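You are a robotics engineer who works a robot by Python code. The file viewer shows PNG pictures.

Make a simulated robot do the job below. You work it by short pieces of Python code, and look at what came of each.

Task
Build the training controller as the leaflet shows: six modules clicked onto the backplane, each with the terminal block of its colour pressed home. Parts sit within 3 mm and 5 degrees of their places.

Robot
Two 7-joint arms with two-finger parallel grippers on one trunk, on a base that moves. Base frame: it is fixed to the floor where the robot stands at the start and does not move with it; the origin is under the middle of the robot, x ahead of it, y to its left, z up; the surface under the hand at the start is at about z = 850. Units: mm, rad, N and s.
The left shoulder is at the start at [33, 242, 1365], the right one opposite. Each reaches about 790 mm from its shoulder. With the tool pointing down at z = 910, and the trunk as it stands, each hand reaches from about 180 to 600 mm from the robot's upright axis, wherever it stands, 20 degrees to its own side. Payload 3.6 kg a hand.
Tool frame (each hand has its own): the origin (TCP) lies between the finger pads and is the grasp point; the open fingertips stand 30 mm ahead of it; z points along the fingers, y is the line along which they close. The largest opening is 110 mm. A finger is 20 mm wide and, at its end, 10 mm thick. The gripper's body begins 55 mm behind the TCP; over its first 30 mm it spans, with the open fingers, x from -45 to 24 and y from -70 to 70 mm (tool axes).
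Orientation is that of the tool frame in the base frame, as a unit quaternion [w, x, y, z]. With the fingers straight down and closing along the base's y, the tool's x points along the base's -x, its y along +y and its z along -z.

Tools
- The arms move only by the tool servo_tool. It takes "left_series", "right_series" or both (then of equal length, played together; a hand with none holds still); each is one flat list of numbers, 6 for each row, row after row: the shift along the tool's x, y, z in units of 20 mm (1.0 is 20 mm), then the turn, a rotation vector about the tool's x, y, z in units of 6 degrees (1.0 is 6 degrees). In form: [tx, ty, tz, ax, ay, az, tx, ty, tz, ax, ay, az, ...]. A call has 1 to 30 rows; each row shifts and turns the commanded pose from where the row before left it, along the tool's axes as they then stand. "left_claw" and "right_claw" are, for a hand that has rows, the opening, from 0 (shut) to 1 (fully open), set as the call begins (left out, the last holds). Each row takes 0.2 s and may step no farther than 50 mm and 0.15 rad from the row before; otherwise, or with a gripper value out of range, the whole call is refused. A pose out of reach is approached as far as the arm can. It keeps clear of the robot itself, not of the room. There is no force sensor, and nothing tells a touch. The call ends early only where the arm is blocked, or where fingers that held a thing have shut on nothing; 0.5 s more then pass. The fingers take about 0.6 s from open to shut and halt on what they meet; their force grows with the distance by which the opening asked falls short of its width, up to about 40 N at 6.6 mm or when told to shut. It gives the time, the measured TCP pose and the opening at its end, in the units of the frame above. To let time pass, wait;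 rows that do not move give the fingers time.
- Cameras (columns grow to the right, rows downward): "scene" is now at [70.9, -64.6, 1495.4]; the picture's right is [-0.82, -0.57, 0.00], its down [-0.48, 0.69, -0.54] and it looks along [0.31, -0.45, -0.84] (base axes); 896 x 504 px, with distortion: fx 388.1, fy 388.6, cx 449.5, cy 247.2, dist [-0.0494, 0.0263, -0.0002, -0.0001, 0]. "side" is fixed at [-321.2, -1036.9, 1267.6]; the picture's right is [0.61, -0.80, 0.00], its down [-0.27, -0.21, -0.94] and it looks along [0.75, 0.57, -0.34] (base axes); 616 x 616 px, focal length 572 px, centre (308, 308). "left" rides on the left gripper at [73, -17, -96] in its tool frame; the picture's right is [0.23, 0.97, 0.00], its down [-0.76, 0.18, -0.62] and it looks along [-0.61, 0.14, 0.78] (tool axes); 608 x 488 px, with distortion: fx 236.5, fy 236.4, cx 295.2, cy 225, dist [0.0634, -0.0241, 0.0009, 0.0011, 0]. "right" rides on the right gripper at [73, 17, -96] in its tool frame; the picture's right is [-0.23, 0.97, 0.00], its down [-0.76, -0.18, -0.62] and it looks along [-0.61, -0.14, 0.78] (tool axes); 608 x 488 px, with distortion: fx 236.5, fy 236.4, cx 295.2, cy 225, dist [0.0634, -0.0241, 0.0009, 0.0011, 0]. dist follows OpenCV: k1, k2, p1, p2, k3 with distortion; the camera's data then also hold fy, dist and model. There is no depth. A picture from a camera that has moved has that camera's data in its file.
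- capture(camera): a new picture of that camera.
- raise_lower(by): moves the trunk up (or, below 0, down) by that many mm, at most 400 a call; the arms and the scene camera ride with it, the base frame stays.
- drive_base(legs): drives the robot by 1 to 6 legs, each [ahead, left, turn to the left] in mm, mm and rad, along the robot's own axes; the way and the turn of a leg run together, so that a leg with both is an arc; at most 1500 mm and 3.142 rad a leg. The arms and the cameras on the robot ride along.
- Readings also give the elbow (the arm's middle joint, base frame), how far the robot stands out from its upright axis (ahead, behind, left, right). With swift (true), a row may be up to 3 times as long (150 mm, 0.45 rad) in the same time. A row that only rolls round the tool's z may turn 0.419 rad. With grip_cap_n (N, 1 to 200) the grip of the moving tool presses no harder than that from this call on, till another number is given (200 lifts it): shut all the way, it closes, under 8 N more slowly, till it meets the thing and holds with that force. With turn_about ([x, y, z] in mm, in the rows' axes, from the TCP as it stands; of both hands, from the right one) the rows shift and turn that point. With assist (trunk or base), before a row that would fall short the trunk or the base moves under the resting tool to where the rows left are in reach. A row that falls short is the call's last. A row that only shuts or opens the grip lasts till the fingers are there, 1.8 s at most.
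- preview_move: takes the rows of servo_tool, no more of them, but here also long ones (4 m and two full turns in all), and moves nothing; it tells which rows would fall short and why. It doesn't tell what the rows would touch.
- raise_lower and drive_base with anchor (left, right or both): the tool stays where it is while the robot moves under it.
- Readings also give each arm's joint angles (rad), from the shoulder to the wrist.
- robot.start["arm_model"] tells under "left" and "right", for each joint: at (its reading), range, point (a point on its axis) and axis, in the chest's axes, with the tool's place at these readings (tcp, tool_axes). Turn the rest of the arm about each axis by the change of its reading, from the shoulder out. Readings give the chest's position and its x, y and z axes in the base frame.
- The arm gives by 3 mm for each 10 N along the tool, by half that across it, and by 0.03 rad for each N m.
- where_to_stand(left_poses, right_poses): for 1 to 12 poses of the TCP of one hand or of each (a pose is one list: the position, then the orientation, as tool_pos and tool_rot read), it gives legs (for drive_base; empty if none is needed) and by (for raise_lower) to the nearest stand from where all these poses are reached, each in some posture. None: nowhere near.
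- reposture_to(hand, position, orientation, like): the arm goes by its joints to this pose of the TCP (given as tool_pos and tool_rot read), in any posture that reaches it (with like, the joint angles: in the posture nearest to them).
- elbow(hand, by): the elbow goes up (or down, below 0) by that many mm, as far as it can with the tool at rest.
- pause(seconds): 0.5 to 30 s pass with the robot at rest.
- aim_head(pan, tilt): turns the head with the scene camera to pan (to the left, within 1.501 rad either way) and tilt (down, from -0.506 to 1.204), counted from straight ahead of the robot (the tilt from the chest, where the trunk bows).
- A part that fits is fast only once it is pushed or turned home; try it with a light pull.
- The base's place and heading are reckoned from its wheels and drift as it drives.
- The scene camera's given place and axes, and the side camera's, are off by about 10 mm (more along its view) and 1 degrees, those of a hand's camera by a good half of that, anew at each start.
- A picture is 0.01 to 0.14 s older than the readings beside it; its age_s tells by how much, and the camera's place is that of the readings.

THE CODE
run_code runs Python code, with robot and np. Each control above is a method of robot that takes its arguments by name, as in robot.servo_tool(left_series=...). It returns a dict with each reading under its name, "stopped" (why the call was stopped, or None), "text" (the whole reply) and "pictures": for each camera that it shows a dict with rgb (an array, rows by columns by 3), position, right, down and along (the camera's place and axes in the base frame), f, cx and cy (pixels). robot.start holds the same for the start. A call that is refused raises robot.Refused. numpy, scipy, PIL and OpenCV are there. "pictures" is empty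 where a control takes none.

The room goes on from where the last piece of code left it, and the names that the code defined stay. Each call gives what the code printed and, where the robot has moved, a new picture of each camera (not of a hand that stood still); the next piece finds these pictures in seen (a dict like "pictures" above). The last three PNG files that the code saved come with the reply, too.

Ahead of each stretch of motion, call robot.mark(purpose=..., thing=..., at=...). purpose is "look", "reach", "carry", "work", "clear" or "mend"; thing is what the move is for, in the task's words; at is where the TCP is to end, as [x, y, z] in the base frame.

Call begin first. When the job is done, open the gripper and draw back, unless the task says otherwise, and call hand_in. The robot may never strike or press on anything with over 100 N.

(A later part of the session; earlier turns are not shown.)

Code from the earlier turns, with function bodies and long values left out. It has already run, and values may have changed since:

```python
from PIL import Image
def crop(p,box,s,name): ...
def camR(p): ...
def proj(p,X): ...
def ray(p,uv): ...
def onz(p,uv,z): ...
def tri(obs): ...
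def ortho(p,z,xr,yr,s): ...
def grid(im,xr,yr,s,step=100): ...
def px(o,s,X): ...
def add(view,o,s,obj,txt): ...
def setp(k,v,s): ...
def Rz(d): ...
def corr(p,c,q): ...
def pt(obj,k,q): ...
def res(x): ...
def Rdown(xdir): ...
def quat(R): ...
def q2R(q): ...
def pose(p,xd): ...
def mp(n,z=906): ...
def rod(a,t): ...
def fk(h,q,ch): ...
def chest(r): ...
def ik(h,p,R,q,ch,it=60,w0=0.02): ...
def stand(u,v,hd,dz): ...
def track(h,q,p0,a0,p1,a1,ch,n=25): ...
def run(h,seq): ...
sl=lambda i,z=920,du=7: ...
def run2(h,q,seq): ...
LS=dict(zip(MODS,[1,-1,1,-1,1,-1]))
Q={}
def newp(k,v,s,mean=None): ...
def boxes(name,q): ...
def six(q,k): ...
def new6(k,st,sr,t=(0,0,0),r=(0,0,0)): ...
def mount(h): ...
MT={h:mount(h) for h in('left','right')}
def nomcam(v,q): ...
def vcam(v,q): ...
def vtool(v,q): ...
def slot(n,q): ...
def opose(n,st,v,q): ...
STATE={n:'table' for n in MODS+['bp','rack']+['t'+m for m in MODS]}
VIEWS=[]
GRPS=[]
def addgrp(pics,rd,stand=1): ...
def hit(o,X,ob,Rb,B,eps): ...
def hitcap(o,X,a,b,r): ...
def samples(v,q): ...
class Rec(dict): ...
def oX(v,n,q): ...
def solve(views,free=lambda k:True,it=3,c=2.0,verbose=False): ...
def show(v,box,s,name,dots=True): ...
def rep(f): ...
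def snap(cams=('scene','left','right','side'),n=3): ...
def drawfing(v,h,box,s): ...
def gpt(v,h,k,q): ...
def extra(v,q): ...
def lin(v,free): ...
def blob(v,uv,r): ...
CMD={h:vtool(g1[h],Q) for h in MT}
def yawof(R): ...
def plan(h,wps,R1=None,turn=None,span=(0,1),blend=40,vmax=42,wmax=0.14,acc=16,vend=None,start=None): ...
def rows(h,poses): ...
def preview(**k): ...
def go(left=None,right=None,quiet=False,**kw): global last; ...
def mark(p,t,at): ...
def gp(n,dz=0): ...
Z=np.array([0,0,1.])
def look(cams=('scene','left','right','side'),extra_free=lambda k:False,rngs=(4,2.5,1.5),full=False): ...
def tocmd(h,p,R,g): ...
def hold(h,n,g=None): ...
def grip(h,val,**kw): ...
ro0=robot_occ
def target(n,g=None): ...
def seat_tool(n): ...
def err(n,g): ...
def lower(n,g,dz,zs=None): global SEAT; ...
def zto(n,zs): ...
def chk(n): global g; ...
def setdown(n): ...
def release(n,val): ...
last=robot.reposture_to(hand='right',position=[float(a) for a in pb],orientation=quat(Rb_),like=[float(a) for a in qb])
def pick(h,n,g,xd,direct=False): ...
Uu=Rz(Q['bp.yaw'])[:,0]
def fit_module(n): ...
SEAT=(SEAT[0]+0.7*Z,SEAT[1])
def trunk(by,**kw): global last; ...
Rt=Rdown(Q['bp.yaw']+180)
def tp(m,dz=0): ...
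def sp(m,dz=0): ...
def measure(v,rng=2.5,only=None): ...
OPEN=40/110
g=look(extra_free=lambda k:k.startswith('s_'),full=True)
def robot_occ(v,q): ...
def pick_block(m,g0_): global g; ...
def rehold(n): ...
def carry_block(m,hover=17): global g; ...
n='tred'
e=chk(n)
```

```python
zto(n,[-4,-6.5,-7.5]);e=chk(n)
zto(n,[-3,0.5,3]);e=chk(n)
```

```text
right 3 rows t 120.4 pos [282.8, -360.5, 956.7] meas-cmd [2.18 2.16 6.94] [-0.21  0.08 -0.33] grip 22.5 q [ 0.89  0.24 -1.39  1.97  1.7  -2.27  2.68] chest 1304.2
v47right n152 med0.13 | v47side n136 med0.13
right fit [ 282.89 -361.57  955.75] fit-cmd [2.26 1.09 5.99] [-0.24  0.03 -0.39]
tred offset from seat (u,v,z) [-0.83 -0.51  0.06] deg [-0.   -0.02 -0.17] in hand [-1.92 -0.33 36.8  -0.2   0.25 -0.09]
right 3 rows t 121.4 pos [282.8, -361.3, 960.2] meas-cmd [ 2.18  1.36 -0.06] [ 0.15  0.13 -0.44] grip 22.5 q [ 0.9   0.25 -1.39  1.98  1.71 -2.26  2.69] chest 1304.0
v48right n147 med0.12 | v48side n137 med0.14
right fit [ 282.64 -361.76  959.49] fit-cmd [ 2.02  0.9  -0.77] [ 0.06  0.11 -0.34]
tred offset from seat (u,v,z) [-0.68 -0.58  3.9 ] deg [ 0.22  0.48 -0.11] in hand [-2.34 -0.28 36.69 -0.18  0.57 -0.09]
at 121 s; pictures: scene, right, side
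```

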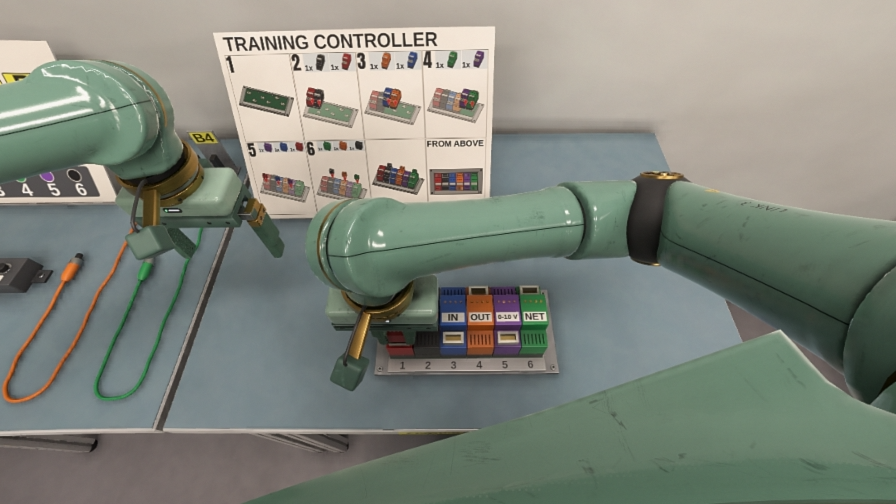

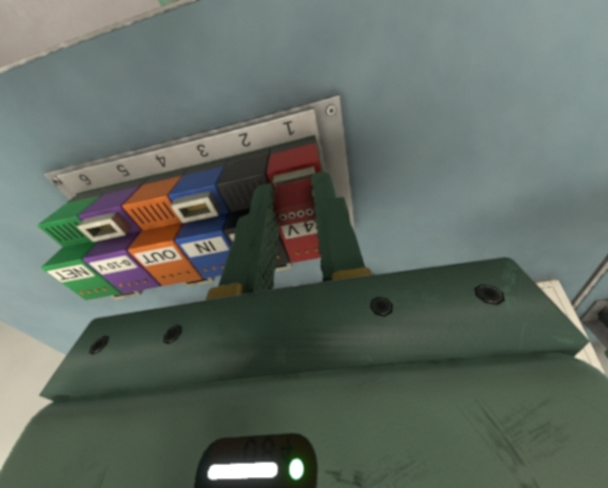

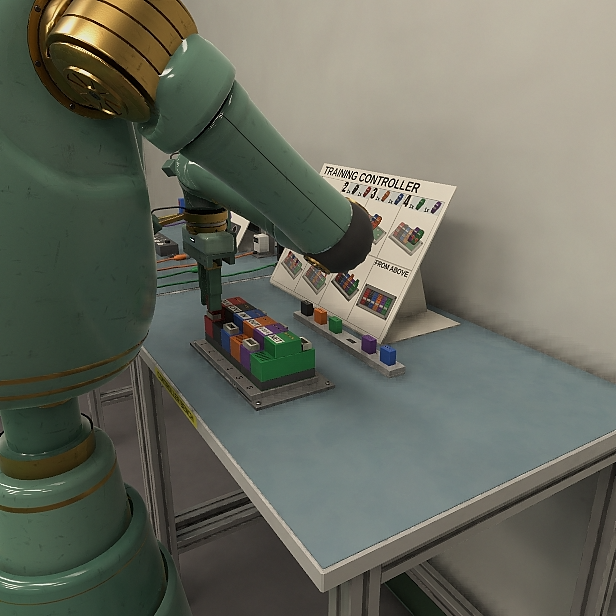

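```python
for G in GRPS[30:]:
    rd=list(G.values())[0]['rd'];print(list(G.values())[0]['id'],rd['t'],rd['robot x, y, heading'],rd['chest position'],rd['chest axes'][0],rd['chest axes'][2],rd['trunk travel left (down, up)'],rd['left_tool_pos'])
g=look(extra_free=rehold(n));err(n,g)
for G in (GRPS[42],GRPS[44],g): print(vcam(G['scene'],Q)['position'],G['scene']['pic']['position'])
Image.fromarray(np.hstack([show(G['side'],(0,150,260,616),2,None,False) for G in (GRPS[46],GRPS[47],g)])).save('a.png')
```

```text
v30scene 81.2 [-11.6, -326.4, -0.091] [0.2, -331.0, 1364.3] [0.9954, -0.0894, -0.0355] [0.0353, -0.0032, 0.9994] [-479.0, 284.0] [448.1, -199.2, 1083.4]
v31right 82.0 [-11.6, -326.4, -0.091] [0.2, -331.0, 1364.3] [0.9954, -0.0894, -0.0354] [0.0353, -0.0032, 0.9994] [-479.0, 284.0] [448.1, -199.2, 1083.4]
v32right 83.2 [-11.7, -326.4, -0.091] [-0.5, -330.6, 1364.5] [0.9954, -0.0895, -0.0348] [0.0347, -0.0029, 0.9994] [-479.0, 284.0] [447.2, -198.0, 1084.5]
v33right 83.8 [-11.7, -326.4, -0.091] [-1.9, -331.2, 1365.0] [0.9954, -0.0896, -0.0338] [0.0337, -0.0028, 0.9994] [-479.0, 284.0] [447.0, -198.8, 1084.2]
v34right 84.7 [-11.6, -326.3, -0.091] [1.3, -331.9, 1363.9] [0.9954, -0.0892, -0.036] [0.0358, -0.0032, 0.9994] [-479.0, 284.0] [447.2, -198.6, 1085.3]
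v35scene 91.8 [-11.6, -326.3, -0.091] [0.4, -330.9, 1364.7] [0.9954, -0.0894, -0.0357] [0.0356, -0.0032, 0.9994] [-479.0, 284.0] [447.0, -198.7, 1085.2]
v36scene 93.1 [-11.6, -326.4, -0.091] [10.8, -332.5, 1302.0] [0.994, -0.0893, -0.0637] [0.0634, -0.0057, 0.998] [-417.0, 346.0] [446.8, -196.4, 1022.6]
v37right 95.6 [-11.7, -326.3, -0.091] [11.1, -332.5, 1302.0] [0.994, -0.0893, -0.0639] [0.0637, -0.0057, 0.998] [-417.0, 346.0] [448.0, -197.5, 1023.1]
v38scene 102.6 [-11.6, -326.3, -0.091] [10.5, -333.5, 1303.6] [0.994, -0.0893, -0.0636] [0.0633, -0.0057, 0.998] [-417.0, 346.0] [447.9, -197.5, 1023.1]
v39right 103.5 [-11.6, -326.4, -0.091] [10.4, -333.6, 1303.6] [0.994, -0.0893, -0.0635] [0.0632, -0.0058, 0.998] [-417.0, 346.0] [447.9, -197.6, 1023.2]
v40right 104.8 [-11.6, -326.3, -0.091] [10.0, -333.1, 1303.7] [0.994, -0.0893, -0.0631] [0.0629, -0.0053, 0.998] [-417.0, 346.0] [447.6, -197.2, 1023.1]
v41right 106.5 [-11.6, -326.3, -0.091] [10.9, -333.7, 1303.2] [0.994, -0.0892, -0.064] [0.0637, -0.0059, 0.998] [-417.0, 346.0] [448.2, -197.6, 1023.3]
v42scene 112.3 [-11.6, -326.4, -0.091] [10.7, -333.5, 1303.1] [0.994, -0.0893, -0.0639] [0.0636, -0.0057, 0.998] [-417.0, 346.0] [448.0, -197.5, 1023.1]
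v43right 114.4 [-11.6, -326.4, -0.091] [10.7, -333.6, 1303.1] [0.994, -0.0893, -0.0638] [0.0636, -0.0058, 0.998] [-417.0, 346.0] [448.0, -197.6, 1023.1]
v44scene 117.8 [-11.6, -326.3, -0.091] [10.7, -333.5, 1303.2] [0.994, -0.0893, -0.0638] [0.0636, -0.0056, 0.998] [-417.0, 346.0] [448.0, -197.4, 1023.1]
v45right 118.6 [-11.6, -326.4, -0.091] [10.7, -333.4, 1303.2] [0.994, -0.0893, -0.0639] [0.0636, -0.0056, 0.998] [-417.0, 346.0] [448.0, -197.4, 1023.1]
v46right 119.7 [-11.6, -326.4, -0.091] [10.5, -333.4, 1303.2] [0.994, -0.0893, -0.0637] [0.0634, -0.0055, 0.998] [-417.0, 346.0] [447.8, -197.4, 1023.2]
v47right 120.4 [-11.7, -326.4, -0.091] [9.0, -333.2, 1304.2] [0.994, -0.0894, -0.0623] [0.0621, -0.0058, 0.9981] [-417.0, 346.0] [447.0, -197.7, 1023.0]
v48right 121.4 [-11.6, -326.4, -0.091] [10.0, -332.1, 1304.0] [0.994, -0.0893, -0.0635] [0.0633, -0.0057, 0.998] [-417.0, 346.0] [448.6, -197.5, 1023.2]
v49scene n54 med0.10 | v49left n70 med0.13 | v49right n144 med0.13 | v49side n137 med0.14
left fit [ 447.93 -197.62 1022.57] fit-cmd [ 0.03 -0.36 -0.3 ] [ 0.04  0.07 -0.03]
right fit [ 282.64 -361.77  959.48] fit-cmd [ 2.01  0.89 -0.77] [ 0.06  0.11 -0.34]
tred offset from seat (u,v,z) [-0.99 -0.65  3.79] deg [ 0.24  0.27 -0.1 ] in hand [-2.03 -0.34 36.8  -0.2   0.37 -0.11]
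[  95.94 -367.87 1414.33] [ 100.2 -362.5 1432.3]
[  95.52 -367.56 1414.35] [ 100.1 -362.4 1432.4]
[  95.54 -367.68 1414.64] [ 100.  -362.4 1432.9]
at 121 s; pictures: a.png
```

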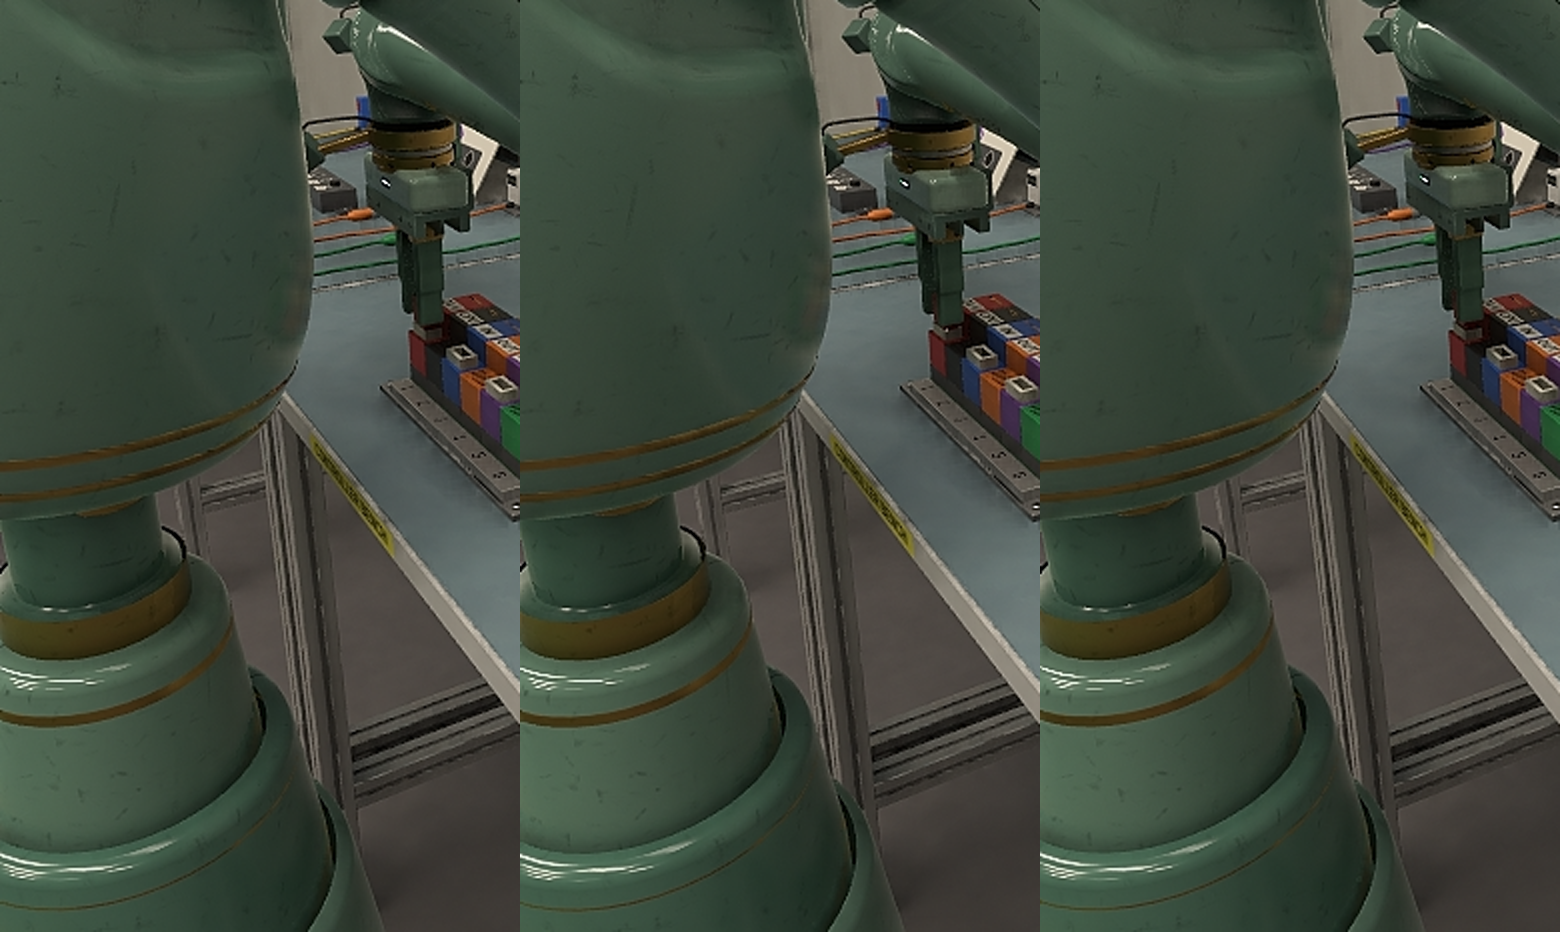

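```python
mark('work','red terminal block',seat_tool(n)[0])
zto(n,[8,12,13]);e=chk(n)
lower(n,g,0,zs=[11.5,9,6,3,0,-3,-6,-8.5,-9,-9]);e=chk(n)
zto(n,[-4,-0.5]);e=chk(n)
zto(n,[1.0]);e=chk(n)
```

```text
right 3 rows t 122.3 pos [282.5, -363.1, 969.0] meas-cmd [ 1.88 -0.44 -1.26] [ 0.15  0.13 -0.44] grip 22.5 q [ 0.94  0.25 -1.4   2.    1.75 -2.27  2.72] chest 1304.0
v50right n139 med0.14 | v50side n136 med0.14
right fit [ 282.62 -361.93  968.63] fit-cmd [ 1.99  0.73 -1.63] [ 0.06  0.18 -0.38]
tred offset from seat (u,v,z) [-0.85 -0.84 13.2 ] deg [ 0.25  1.07 -0.16] in hand [-2.18 -0.36 36.53 -0.24  1.09 -0.08]
right 10 rows t 124.4 pos [282.7, -361.1, 956.3] meas-cmd [1.55 0.7  8.29] [ 0.    0.01 -0.25] grip 22.5 q [ 0.91  0.24 -1.41  1.97  1.69 -2.26  2.69] chest 1304.0
v51right n151 med0.16 | v51side n136 med0.14
right fit [ 282.31 -361.33  955.79] fit-cmd [1.16 0.47 7.78] [-0.02  0.06 -0.04]
tred offset from seat (u,v,z) [-0.84 -0.49  0.04] deg [-0.07 -0.06  0.33] in hand [-1.92 -0.3  36.9  -0.21  1.16 -0.07]
right 2 rows t 125.4 pos [282.8, -361.1, 956.3] meas-cmd [ 1.65  0.7  -0.21] [ 0.02  0.12 -0.25] grip 22.5 q [ 0.91  0.24 -1.42  1.98  1.7  -2.25  2.69] chest 1303.0
v52right n153 med0.15 | v52side n134 med0.14
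right fit [ 282.37 -361.38  955.79] fit-cmd [ 1.22  0.42 -0.72] [-0.04  0.11  0.  ]
tred offset from seat (u,v,z) [-0.75 -0.51 -0.11] deg [-0.1   0.09  0.35] in hand [-1.96 -0.27 37.05 -0.21  1.28 -0.05]
right 1 rows t 125.8 pos [282.8, -361.2, 956.3] meas-cmd [ 1.65  0.6  -1.71] [ 0.02  0.12 -0.25] grip 22.5 q [ 0.91  0.24 -1.42  1.98  1.7  -2.25  2.69] chest 1303.1
v53right n154 med0.16 | v53side n134 med0.13
right fit [ 282.39 -361.39  955.8 ] fit-cmd [ 1.25  0.4  -2.21] [-0.02  0.13  0.01]
tred offset from seat (u,v,z) [-0.69 -0.5  -0.22] deg [-0.07  0.22  0.34] in hand [-2.01 -0.26 37.17 -0.23  1.38 -0.03]
at 126 s; pictures: scene, right, side
```

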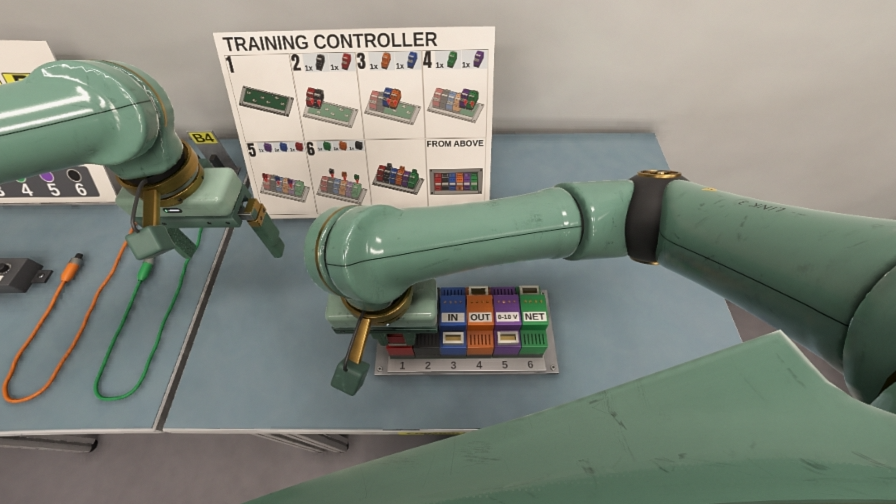

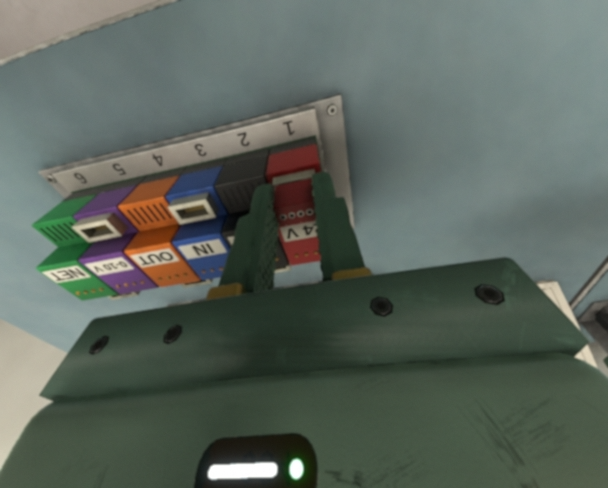

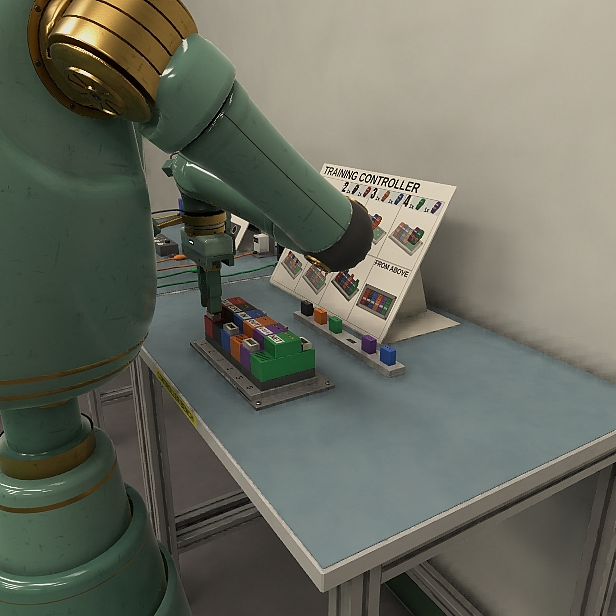

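```python
zto(n,[2.0]);e=chk(n)
```

```text
right 1 rows t 126.1 pos [282.9, -361.2, 956.3] meas-cmd [ 1.75  0.6  -2.71] [-0.07  0.25 -0.03] grip 22.5 q [ 0.91  0.24 -1.41  1.97  1.7  -2.25  2.69] chest 1303.1
v54right n154 med0.14 | v54side n135 med0.13
right fit [ 282.49 -361.39  955.81] fit-cmd [ 1.34  0.4  -3.2 ] [-0.01  0.31  0.04]
tred offset from seat (u,v,z) [-0.66 -0.48 -0.35] deg [-0.14  0.5   0.35] in hand [-2.06 -0.24 37.31 -0.22  1.49 -0.01]
at 126 s; pictures: scene, side
```

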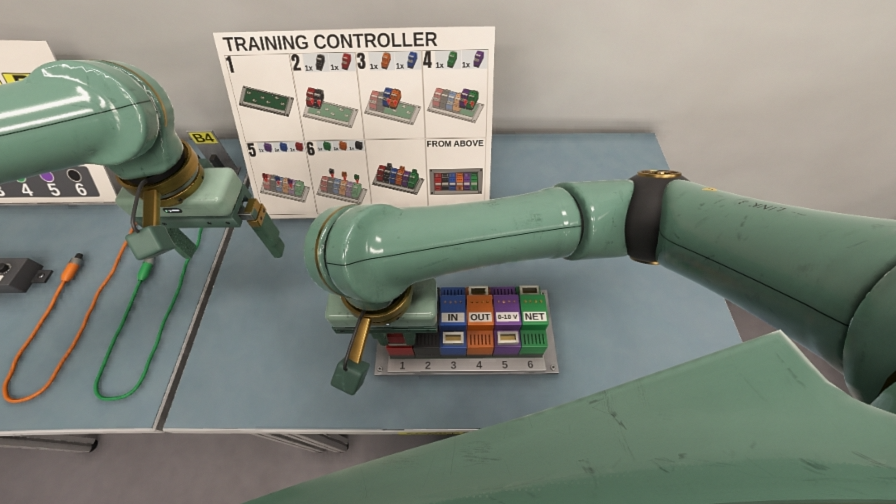

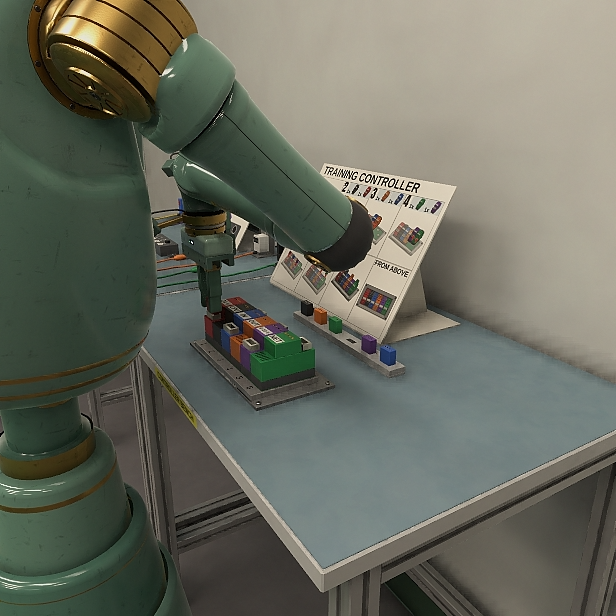

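```python
HP={}
def rehold(n):
    _,h,key,R0=STATE[n];k2=f'h_{n}{len(GRPS)}';k0='h_'+n
    new6(k2,(0.5,0.2,0.3),(0.3,0.7,0.3),[Q[f'{k0}.t{i}'] for i in range(3)],[Q[f'{k0}.r{i}'] for i in range(3)]);STATE[n]=('held',h,k2,R0);return lambda k:k.startswith(k2)
OFF=np.array([1.2,0,-2.0])
def next_block(prev,m):
    global g
    n='t'+prev;mark('clear',prev+' terminal block',SEAT[0]+45*Z)
    setdown(n);go(right=[SEAT]*2,right_claw=OPEN);assert last['right_grip_width']>33
    pl=plan('right',[SEAT[0]+55*Z,tp(m,85)-OFF,tp(m,27)-OFF],Rt,span=(0.2,0.8),blend=22,vmax=38,acc=14)
    t=robot.preview_move(right_series=rows('right',pl))['text'];print(len(pl),t);assert 'every row' in t
    mark('reach',m+' terminal block',tp(m));go(right=pl)
    g=look(extra_free=lambda k:k.startswith('s_t'),full=True);rep(lambda k:k.startswith('s_'+n))
    o,R=vtool(g['right'],Q);d=(tp(m)-o)@R;print(d);assert np.hypot(*d[:2])<4
    pick_block(m,g)
next_block('red','blue')
e=carry_block('blue')
show(g['right'],(130,60,450,300),4,'a.png');show(g['side'],(170,250,330,400),6,'b.png',False)
```

```text
tred offset from seat (u,v,z) [-0.66 -0.48 -0.35] deg [-0.14  0.5   0.35] in hand [-2.06 -0.24 37.31 -0.22  1.49 -0.01]
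right 2 rows t 126.8 pos [281.6, -359.5, 954.6] meas-cmd [ 0.45  2.3  -2.41] [-0.25 -0.06  0.09] grip 39.5 q [ 0.9   0.23 -1.4   1.98  1.69 -2.28  2.7 ] chest 1303.0
14 every row is in reach
right 14 rows t 129.8 pos [395.4, -637.3, 927.8] meas-cmd [ 1.68 -0.87 -0.56] [-0.16 -0.2   0.02] grip 39.5 q [ 0.69  0.76 -0.86  1.74  1.6  -1.99  1.66] chest 1302.6
v55scene n128 med0.14 | v55left n70 med0.14 | v55right n82 med0.13 | v55side n147 med0.13
left fit [ 447.91 -197.61 1022.03] fit-cmd [ 0.02 -0.35 -0.84] [0.01 0.09 0.  ]
right fit [ 394.76 -637.04  926.92] fit-cmd [ 1.04 -0.61 -1.45] [-0.15 -0.11  0.11]
s_tred.t0 0.18±0.39; s_tred.r0 0.19±0.67; s_tred.t1 -0.60±0.83; s_tred.r1 0.19±0.64; s_tred.t2 -0.06±0.42; s_tred.r2 0.13±0.64
[ 0.19  0.67 27.49]
right 4 rows t 131.1 pos [394.5, -634.2, 900.3] meas-cmd [ 0.66  1.61 -0.57] [ 0.05  0.32 -0.23] grip 39.5 q [ 0.65  0.73 -0.87  1.68  1.52 -1.93  1.61] chest 1302.6
right 1 rows t 131.6 pos [394.6, -634.4, 900.7] meas-cmd [ 0.76  1.41 -0.17] [-0.28 -0.2  -0.34] grip 22.9 q [ 0.65  0.73 -0.87  1.68  1.52 -1.92  1.61] chest 1302.6
v56right n64 med0.10
right fit [ 393.97 -634.98  899.78] fit-cmd [ 0.13  0.84 -1.1 ] [-0.36 -0.09 -0.33]
expected in hand [-3.34 -0.86 36.86]
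h_tblue.t0 -3.51±0.19; h_tblue.r0 -0.03±0.29; h_tblue.t1 -0.06±0.18; h_tblue.r1 1.53±0.50; h_tblue.t2 36.87±0.24; h_tblue.r2 -0.01±0.29
14 every row is in reach
right 14 rows t 134.7 pos [255.5, -426.4, 972.8] meas-cmd [ 0.79  2.21 -1.17] [-0.06 -0.02 -0.3 ] grip 22.9 q [ 0.88  0.46 -1.37  2.23  1.75 -2.31  2.74] chest 1304.1
v57scene n27 med0.15 | v57left n69 med0.13 | v57right n156 med0.12 | v57side n131 med0.15
left fit [ 447.94 -197.51 1021.97] fit-cmd [ 0.04 -0.24 -0.9 ] [-0.    0.11 -0.01]
right fit [ 255.86 -426.6   972.84] fit-cmd [ 1.15  2.   -1.13] [ 0.01 -0.03 -0.25]
tblue offset from seat (u,v,z) [ 0.07  1.53 16.95] deg [0.41 0.38 0.16] in hand [-3.19 -0.18 36.87 -0.09  1.72 -0.06]
at 135 s; pictures: scene, right, side, a.png, b.png
```

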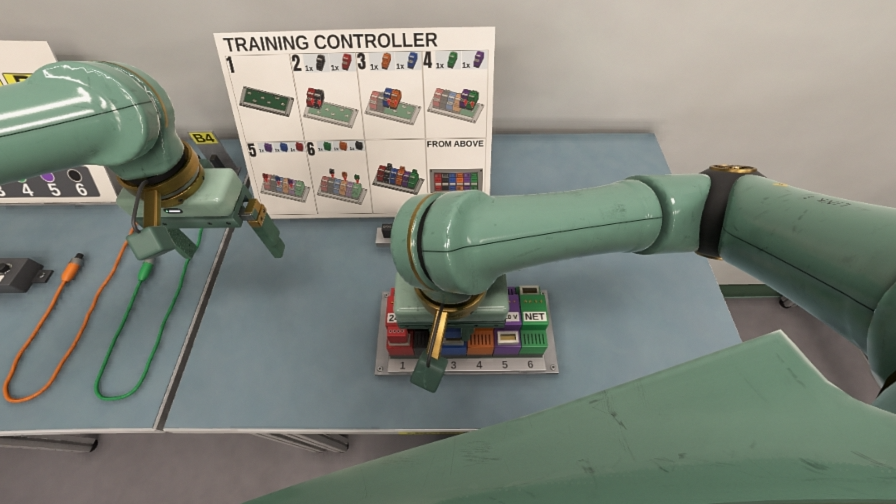

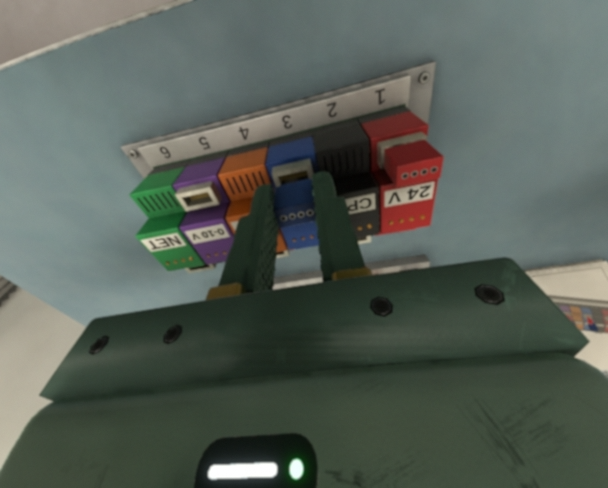

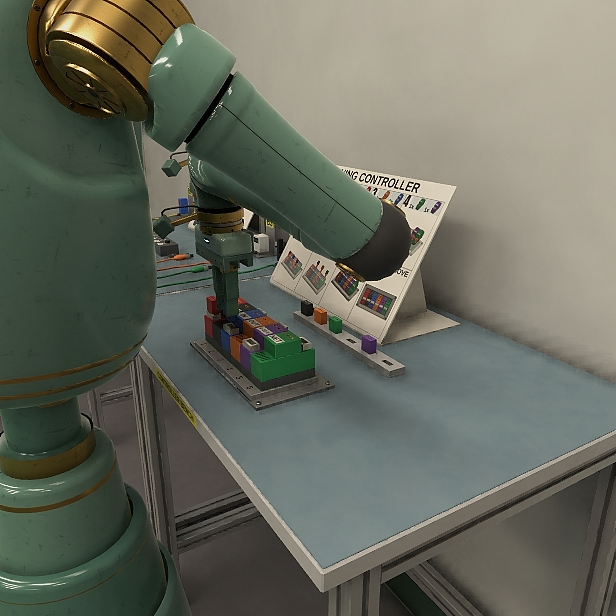

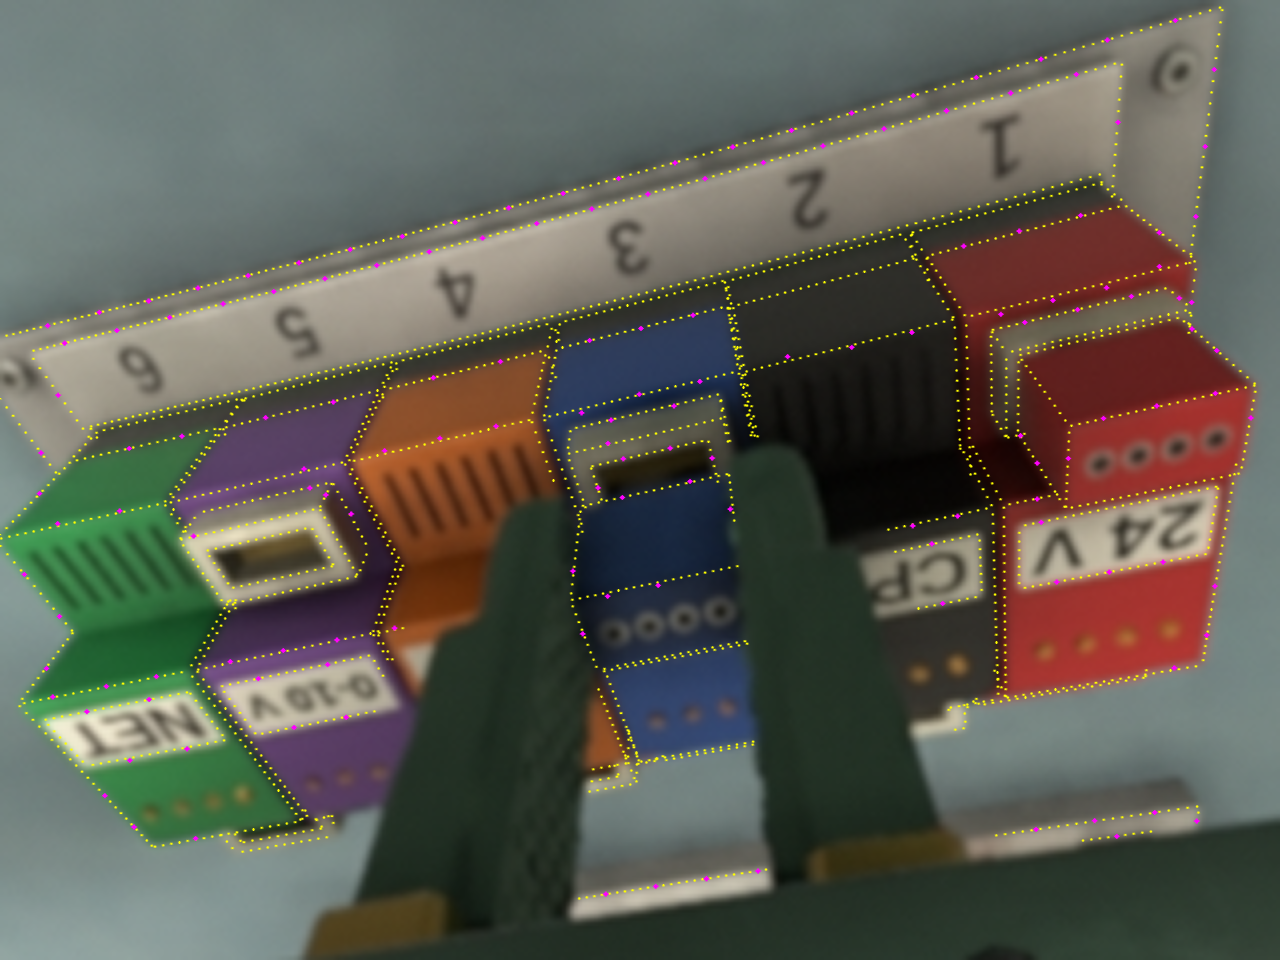

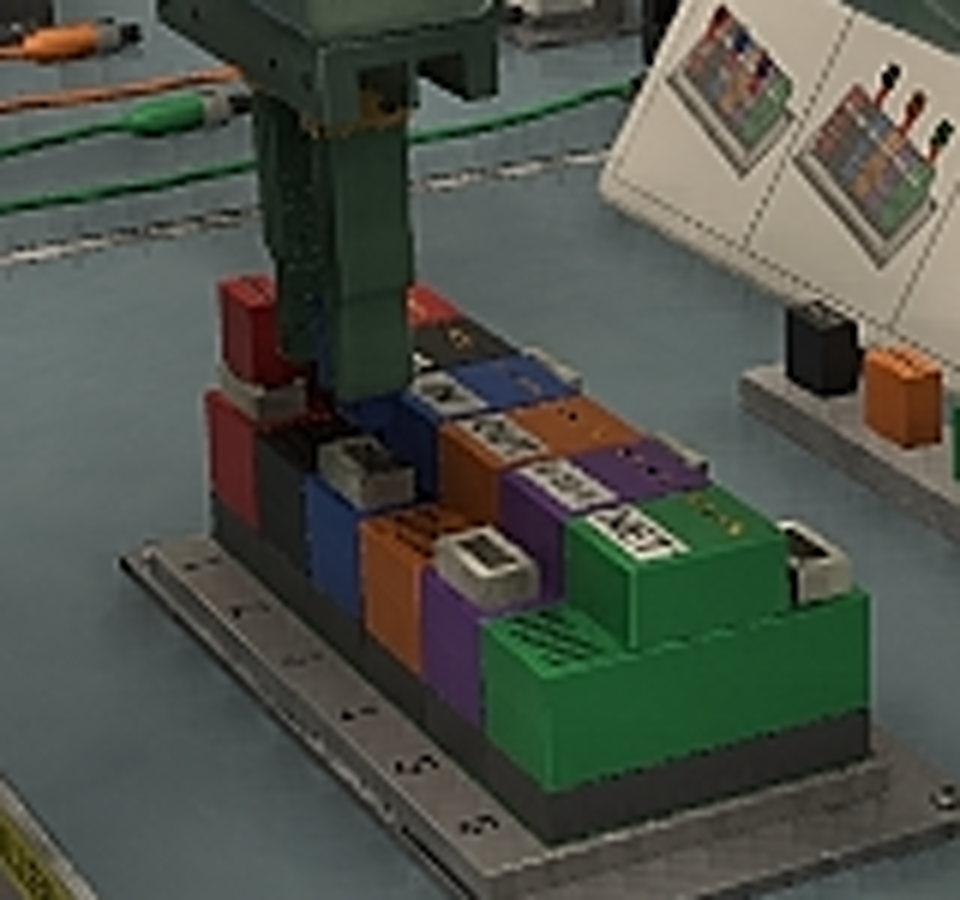

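```python
def fit_block(m):
    n='t'+m;mark('work',m+' terminal block',seat_tool(n)[0])
    lower(n,g,0,zs=[14.5,11.5]);e=chk(n);eq=(vtool(g['right'],Q)[0]-CMD['right'][0])[2]
    assert np.hypot(*e[:2])<1.6
    lower(n,g,-1.5);e=chk(n);z0=vtool(g['right'],Q)[0][2]
    assert e[2]<1.5
    zto(n,[-4.5,-7.5,-9,-9,-4,0,1.8]);e=chk(n);o=vtool(g['right'],Q)[0]
    print('RISE under pull %.2f mm; pull stretch %.2f mm'%(o[2]-z0,eq-(o-CMD['right'][0])[2]))
    return o[2]-z0
rise=fit_block('blue')
```

```text
right 2 rows t 135.4 pos [254.5, -427.5, 966.5] meas-cmd [ 0.54  2.16 -1.99] [-0.18 -0.16 -0.15] grip 22.9 q [ 0.87  0.46 -1.38  2.22  1.73 -2.31  2.73] chest 1304.1
v58right n176 med0.13 | v58side n131 med0.14
right fit [ 255.4  -428.02  967.22] fit-cmd [ 1.45  1.64 -1.28] [-0.09 -0.22 -0.02]
tblue offset from seat (u,v,z) [ 0.63 -0.17 11.37] deg [-0.06 -0.29  0.2 ] in hand [-3.28 -0.11 36.87 -0.07  1.63 -0.03]
right 5 rows t 136.8 pos [254.9, -428.1, 954.8] meas-cmd [ 1.3   1.26 -0.85] [0.28 0.4  0.06] grip 22.9 q [ 0.81  0.46 -1.35  2.2   1.69 -2.31  2.68] chest 1302.4
v59right n180 med0.13 | v59side n126 med0.14
right fit [ 255.42 -428.11  955.38] fit-cmd [ 1.82  1.25 -0.27] [0.29 0.25 0.16]
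tblue offset from seat (u,v,z) [ 0.49 -0.09 -0.45] deg [0.22 0.6  0.16] in hand [-3.64 -0.12 36.79 -0.09  1.65 -0.01]
right 7 rows t 138.5 pos [254.9, -427.4, 959.1] meas-cmd [1.3  1.96 0.15] [-0.01  0.11 -0.06] grip 22.9 q [ 0.83  0.46 -1.36  2.2   1.7  -2.31  2.7 ] chest 1302.3
v60right n169 med0.11 | v60side n129 med0.15
right fit [ 255.5  -427.94  957.74] fit-cmd [ 1.89  1.42 -1.21] [0.03 0.1  0.11]
tblue offset from seat (u,v,z) [ 0.26 -0.    1.77] deg [-0.05  0.21  0.16] in hand [-3.26 -0.08 36.94 -0.02  1.5  -0.06]
RISE under pull 2.36 mm; pull stretch -0.06 mm
at 138 s; pictures: scene, right, side
```

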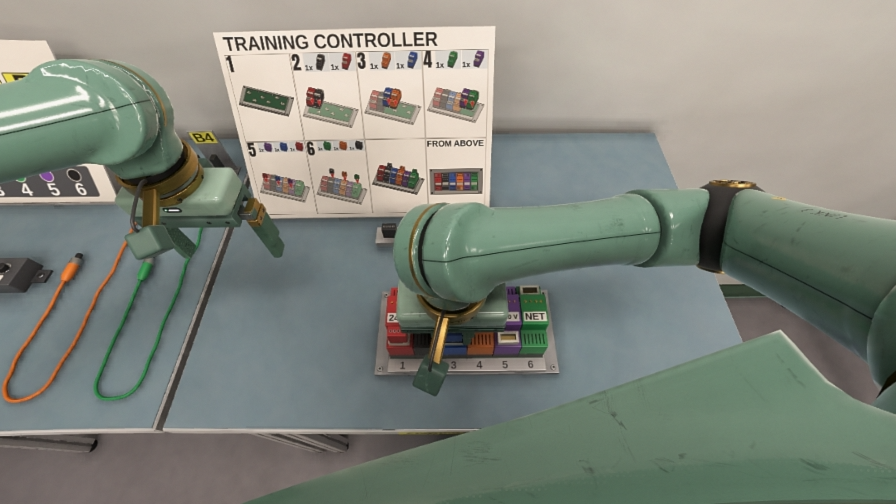

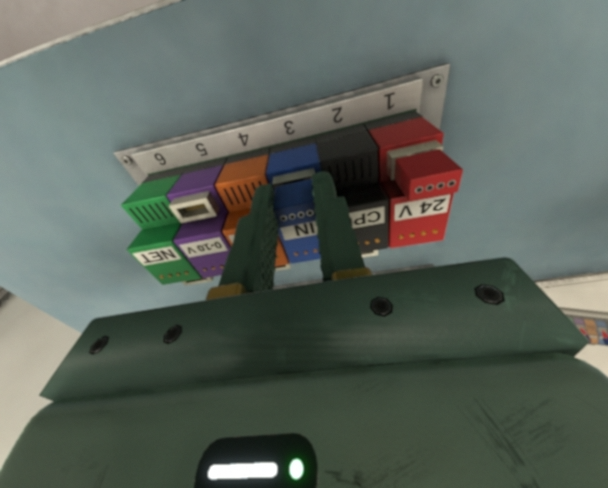

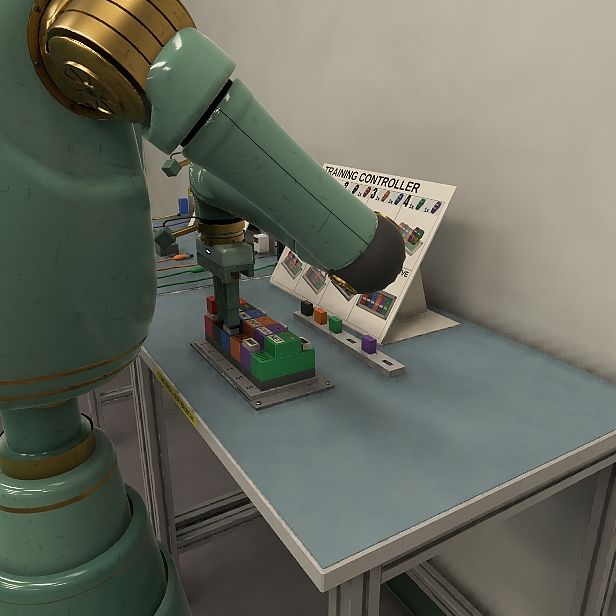

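```python
n='tblue'
solve(VIEWS,it=1);rep(lambda k:k.startswith('s_tred'))
zto(n,[2.6]);e=chk(n)
zto(n,[7,11,12.5]);e=chk(n);eq=(vtool(g['right'],Q)[0]-CMD['right'][0])
zto(n,[10,7,4,1,-2,-5,-8,-9.5,-9.5]);e=chk(n);o0=vtool(g['right'],Q)[0]
zeq=(o0-eq-SEAT[0])[2];print('zero-force cmd',zeq)
zto(n,[-5,zeq-1.2,zeq]);e=chk(n)
zto(n,[zeq+0.6,zeq+1.2]);e=chk(n);o=vtool(g['right'],Q)[0];print('rise',o-o0,'stretch',eq-(o-CMD['right'][0]))
```

```text
s_tred.t0 0.46±0.20; s_tred.r0 -0.17±0.36; s_tred.t1 0.33±0.18; s_tred.r1 -0.40±0.36; s_tred.t2 -0.40±0.22; s_tred.r2 -0.14±0.43
right 1 rows t 138.9 pos [254.8, -427.8, 959.2] meas-cmd [ 1.2   1.56 -0.55] [-0.14  0.02 -0.17] grip 22.9 q [ 0.83  0.46 -1.37  2.21  1.7  -2.31  2.71] chest 1302.3
v61right n169 med0.11 | v61side n133 med0.14
right fit [ 254.98 -427.69  958.79] fit-cmd [ 1.38  1.67 -0.96] [-0.08 -0.01  0.12]
tblue offset from seat (u,v,z) [-0.16  0.03  2.89] deg [-0.01  0.08  0.22] in hand [-3.33 -0.09 36.92 -0.03  1.54 -0.05]
right 3 rows t 139.8 pos [254.3, -427.1, 968.8] meas-cmd [ 0.7   2.26 -0.85] [-0.01  0.11  0.06] grip 22.8 q [ 0.87  0.46 -1.38  2.23  1.75 -2.32  2.74] chest 1302.3
v62right n176 med0.13 | v62side n133 med0.14
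right fit [ 254.43 -427.85  968.48] fit-cmd [ 0.82  1.51 -1.17] [-0.09 -0.05  0.17]
tblue offset from seat (u,v,z) [-0.74 -0.38 12.62] deg [0.05 0.13 0.23] in hand [-3.18 -0.14 36.88 -0.09  1.62 -0.01]
right 9 rows t 141.7 pos [256.0, -427.5, 956.1] meas-cmd [2.4  1.86 8.45] [0.1  0.09 0.06] grip 22.8 q [ 0.81  0.46 -1.35  2.19  1.69 -2.31  2.68] chest 1304.6
v63right n183 med0.14 | v63side n128 med0.15
right fit [ 255.2  -427.93  955.28] fit-cmd [1.59 1.43 7.63] [-0.01 -0.04  0.15]
tblue offset from seat (u,v,z) [ 0.48 -0.05 -0.5 ] deg [0.08 0.17 0.2 ] in hand [-3.68 -0.07 36.81 -0.05  1.63 -0.  ]
zero-force cmd -0.7064689222405605
right 3 rows t 142.4 pos [256.1, -427.5, 956.1] meas-cmd [ 2.5   1.86 -0.34] [0.12 0.2  0.06] grip 22.8 q [ 0.82  0.46 -1.36  2.2   1.69 -2.31  2.69] chest 1303.4
v64right n178 med0.13 | v64side n128 med0.14
right fit [ 255.3  -427.98  955.32] fit-cmd [ 1.7   1.38 -1.12] [0.02 0.08 0.18]
tblue offset from seat (u,v,z) [ 0.49 -0.11 -0.45] deg [0.09 0.3  0.23] in hand [-3.66 -0.11 36.79 -0.07  1.63 -0.01]
right 2 rows t 143.1 pos [256.1, -427.6, 956.1] meas-cmd [ 2.5   1.76 -1.54] [0.12 0.2  0.06] grip 22.8 q [ 0.81  0.46 -1.36  2.2   1.69 -2.31  2.69] chest 1304.2
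v65right n178 med0.12 | v65side n129 med0.15
right fit [ 255.3  -428.03  955.35] fit-cmd [ 1.69  1.33 -2.29] [0.07 0.09 0.18]
tblue offset from seat (u,v,z) [ 0.5  -0.12 -0.42] deg [0.11 0.32 0.24] in hand [-3.67 -0.1  36.79 -0.06  1.63 -0.02]
rise [ 0.1  -0.1   0.08] stretch [-0.87  0.18  1.12]
at 143 s; pictures: scene, side
```

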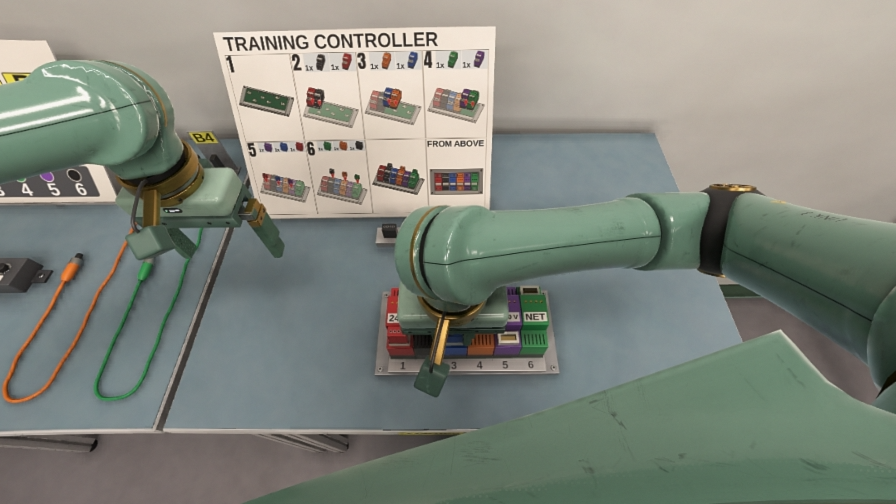

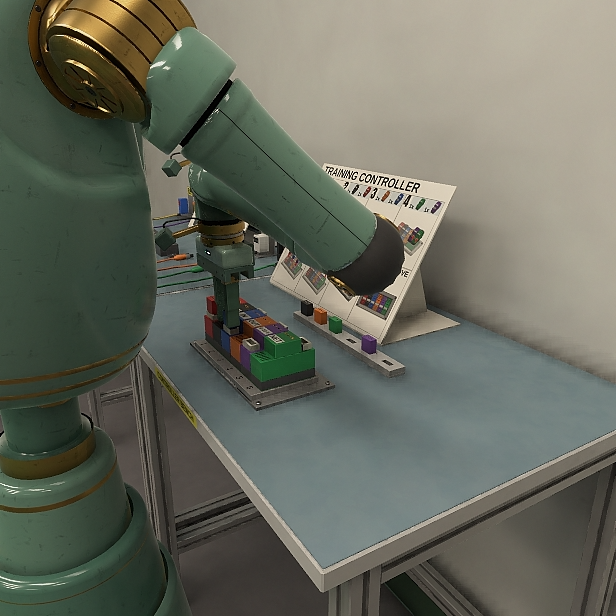

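```python
SEAT=(SEAT[0]+(zeq-0.5)*Z,SEAT[1]);OFF=np.array([0.8,0.3,-1.6])
next_block('blue','purple')
e=carry_block('purple')
show(g['right'],(130,20,530,300),3.5,'a.png')
```

```text
tblue offset from seat (u,v,z) [ 0.5  -0.12 -0.42] deg [0.11 0.32 0.24] in hand [-3.67 -0.1  36.79 -0.06  1.63 -0.02]
right 2 rows t 143.9 pos [254.6, -427.9, 954.6] meas-cmd [ 1.    1.46 -1.34] [-0.03 -0.01 -0.19] grip 39.8 q [ 0.81  0.46 -1.36  2.2   1.68 -2.31  2.69] chest 1305.0
12 every row is in reach
right 12 rows t 146.6 pos [413.6, -587.4, 927.0] meas-cmd [ 1.34  2.77 -1.02] [ 0.    0.   -0.11] grip 39.8 q [ 0.79  0.65 -0.98  1.68  1.59 -2.    1.76] chest 1305.2
v66scene n119 med0.15 | v66left n70 med0.13 | v66right n92 med0.10 | v66side n151 med0.14
left fit [ 448.09 -197.62 1022.24] fit-cmd [ 0.19 -0.36 -0.62] [ 0.04  0.11 -0.03]
right fit [ 413.09 -588.86  927.29] fit-cmd [ 0.82  1.31 -0.73] [-0.07  0.   -0.12]
s_tblue.t0 0.30±0.41; s_tblue.r0 0.09±0.69; s_tblue.t1 0.08±0.82; s_tblue.r1 -0.27±0.64; s_tblue.t2 0.56±0.44; s_tblue.r2 0.05±0.66
[-0.31 -0.87 27.93]
right 4 rows t 147.9 pos [413.1, -590.9, 899.8] meas-cmd [ 0.87  0.23 -0.29] [-0.07  0.   -0.23] grip 39.8 q [ 0.74  0.63 -0.97  1.61  1.51 -1.92  1.68] chest 1305.3
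right 1 rows t 148.4 pos [413.0, -590.5, 900.1] meas-cmd [0.77 0.63 0.01] [-0.07  0.   -0.34] grip 22.7 q [ 0.74  0.62 -0.97  1.61  1.51 -1.92  1.68] chest 1305.3
v67right n83 med0.13
right fit [ 412.93 -590.5   898.98] fit-cmd [ 0.7   0.62 -1.11] [-0.18 -0.01 -0.3 ]
expected in hand [-1.82  0.74 36.11]
h_tpurple.t0 -2.06±0.19; h_tpurple.r0 -0.07±0.29; h_tpurple.t1 -0.10±0.18; h_tpurple.r1 1.12±0.52; h_tpurple.t2 36.15±0.24; h_tpurple.r2 0.04±0.29
13 every row is in reach
right 13 rows t 151.5 pos [230.5, -495.0, 971.6] meas-cmd [ 1.13  1.63 -1.44] [ 0.27 -0.02  0.03] grip 22.7 q [ 0.79  0.72 -1.3   2.41  1.69 -2.25  2.6 ] chest 1304.6
v68scene n71 med0.14 | v68left n68 med0.12 | v68right n190 med0.11 | v68side n126 med0.14
left fit [ 448.08 -197.5  1022.17] fit-cmd [ 0.18 -0.24 -0.7 ] [ 0.04  0.12 -0.02]
right fit [ 229.98 -495.6   971.89] fit-cmd [ 0.61  1.03 -1.15] [ 0.16 -0.12  0.09]
tpurple offset from seat (u,v,z) [-0.72  0.51 16.84] deg [ 0.37 -0.04  0.41] in hand [-1.61 -0.17 36.23 -0.1   1.05  0.01]
at 151 s; pictures: scene, right, side, a.png
```

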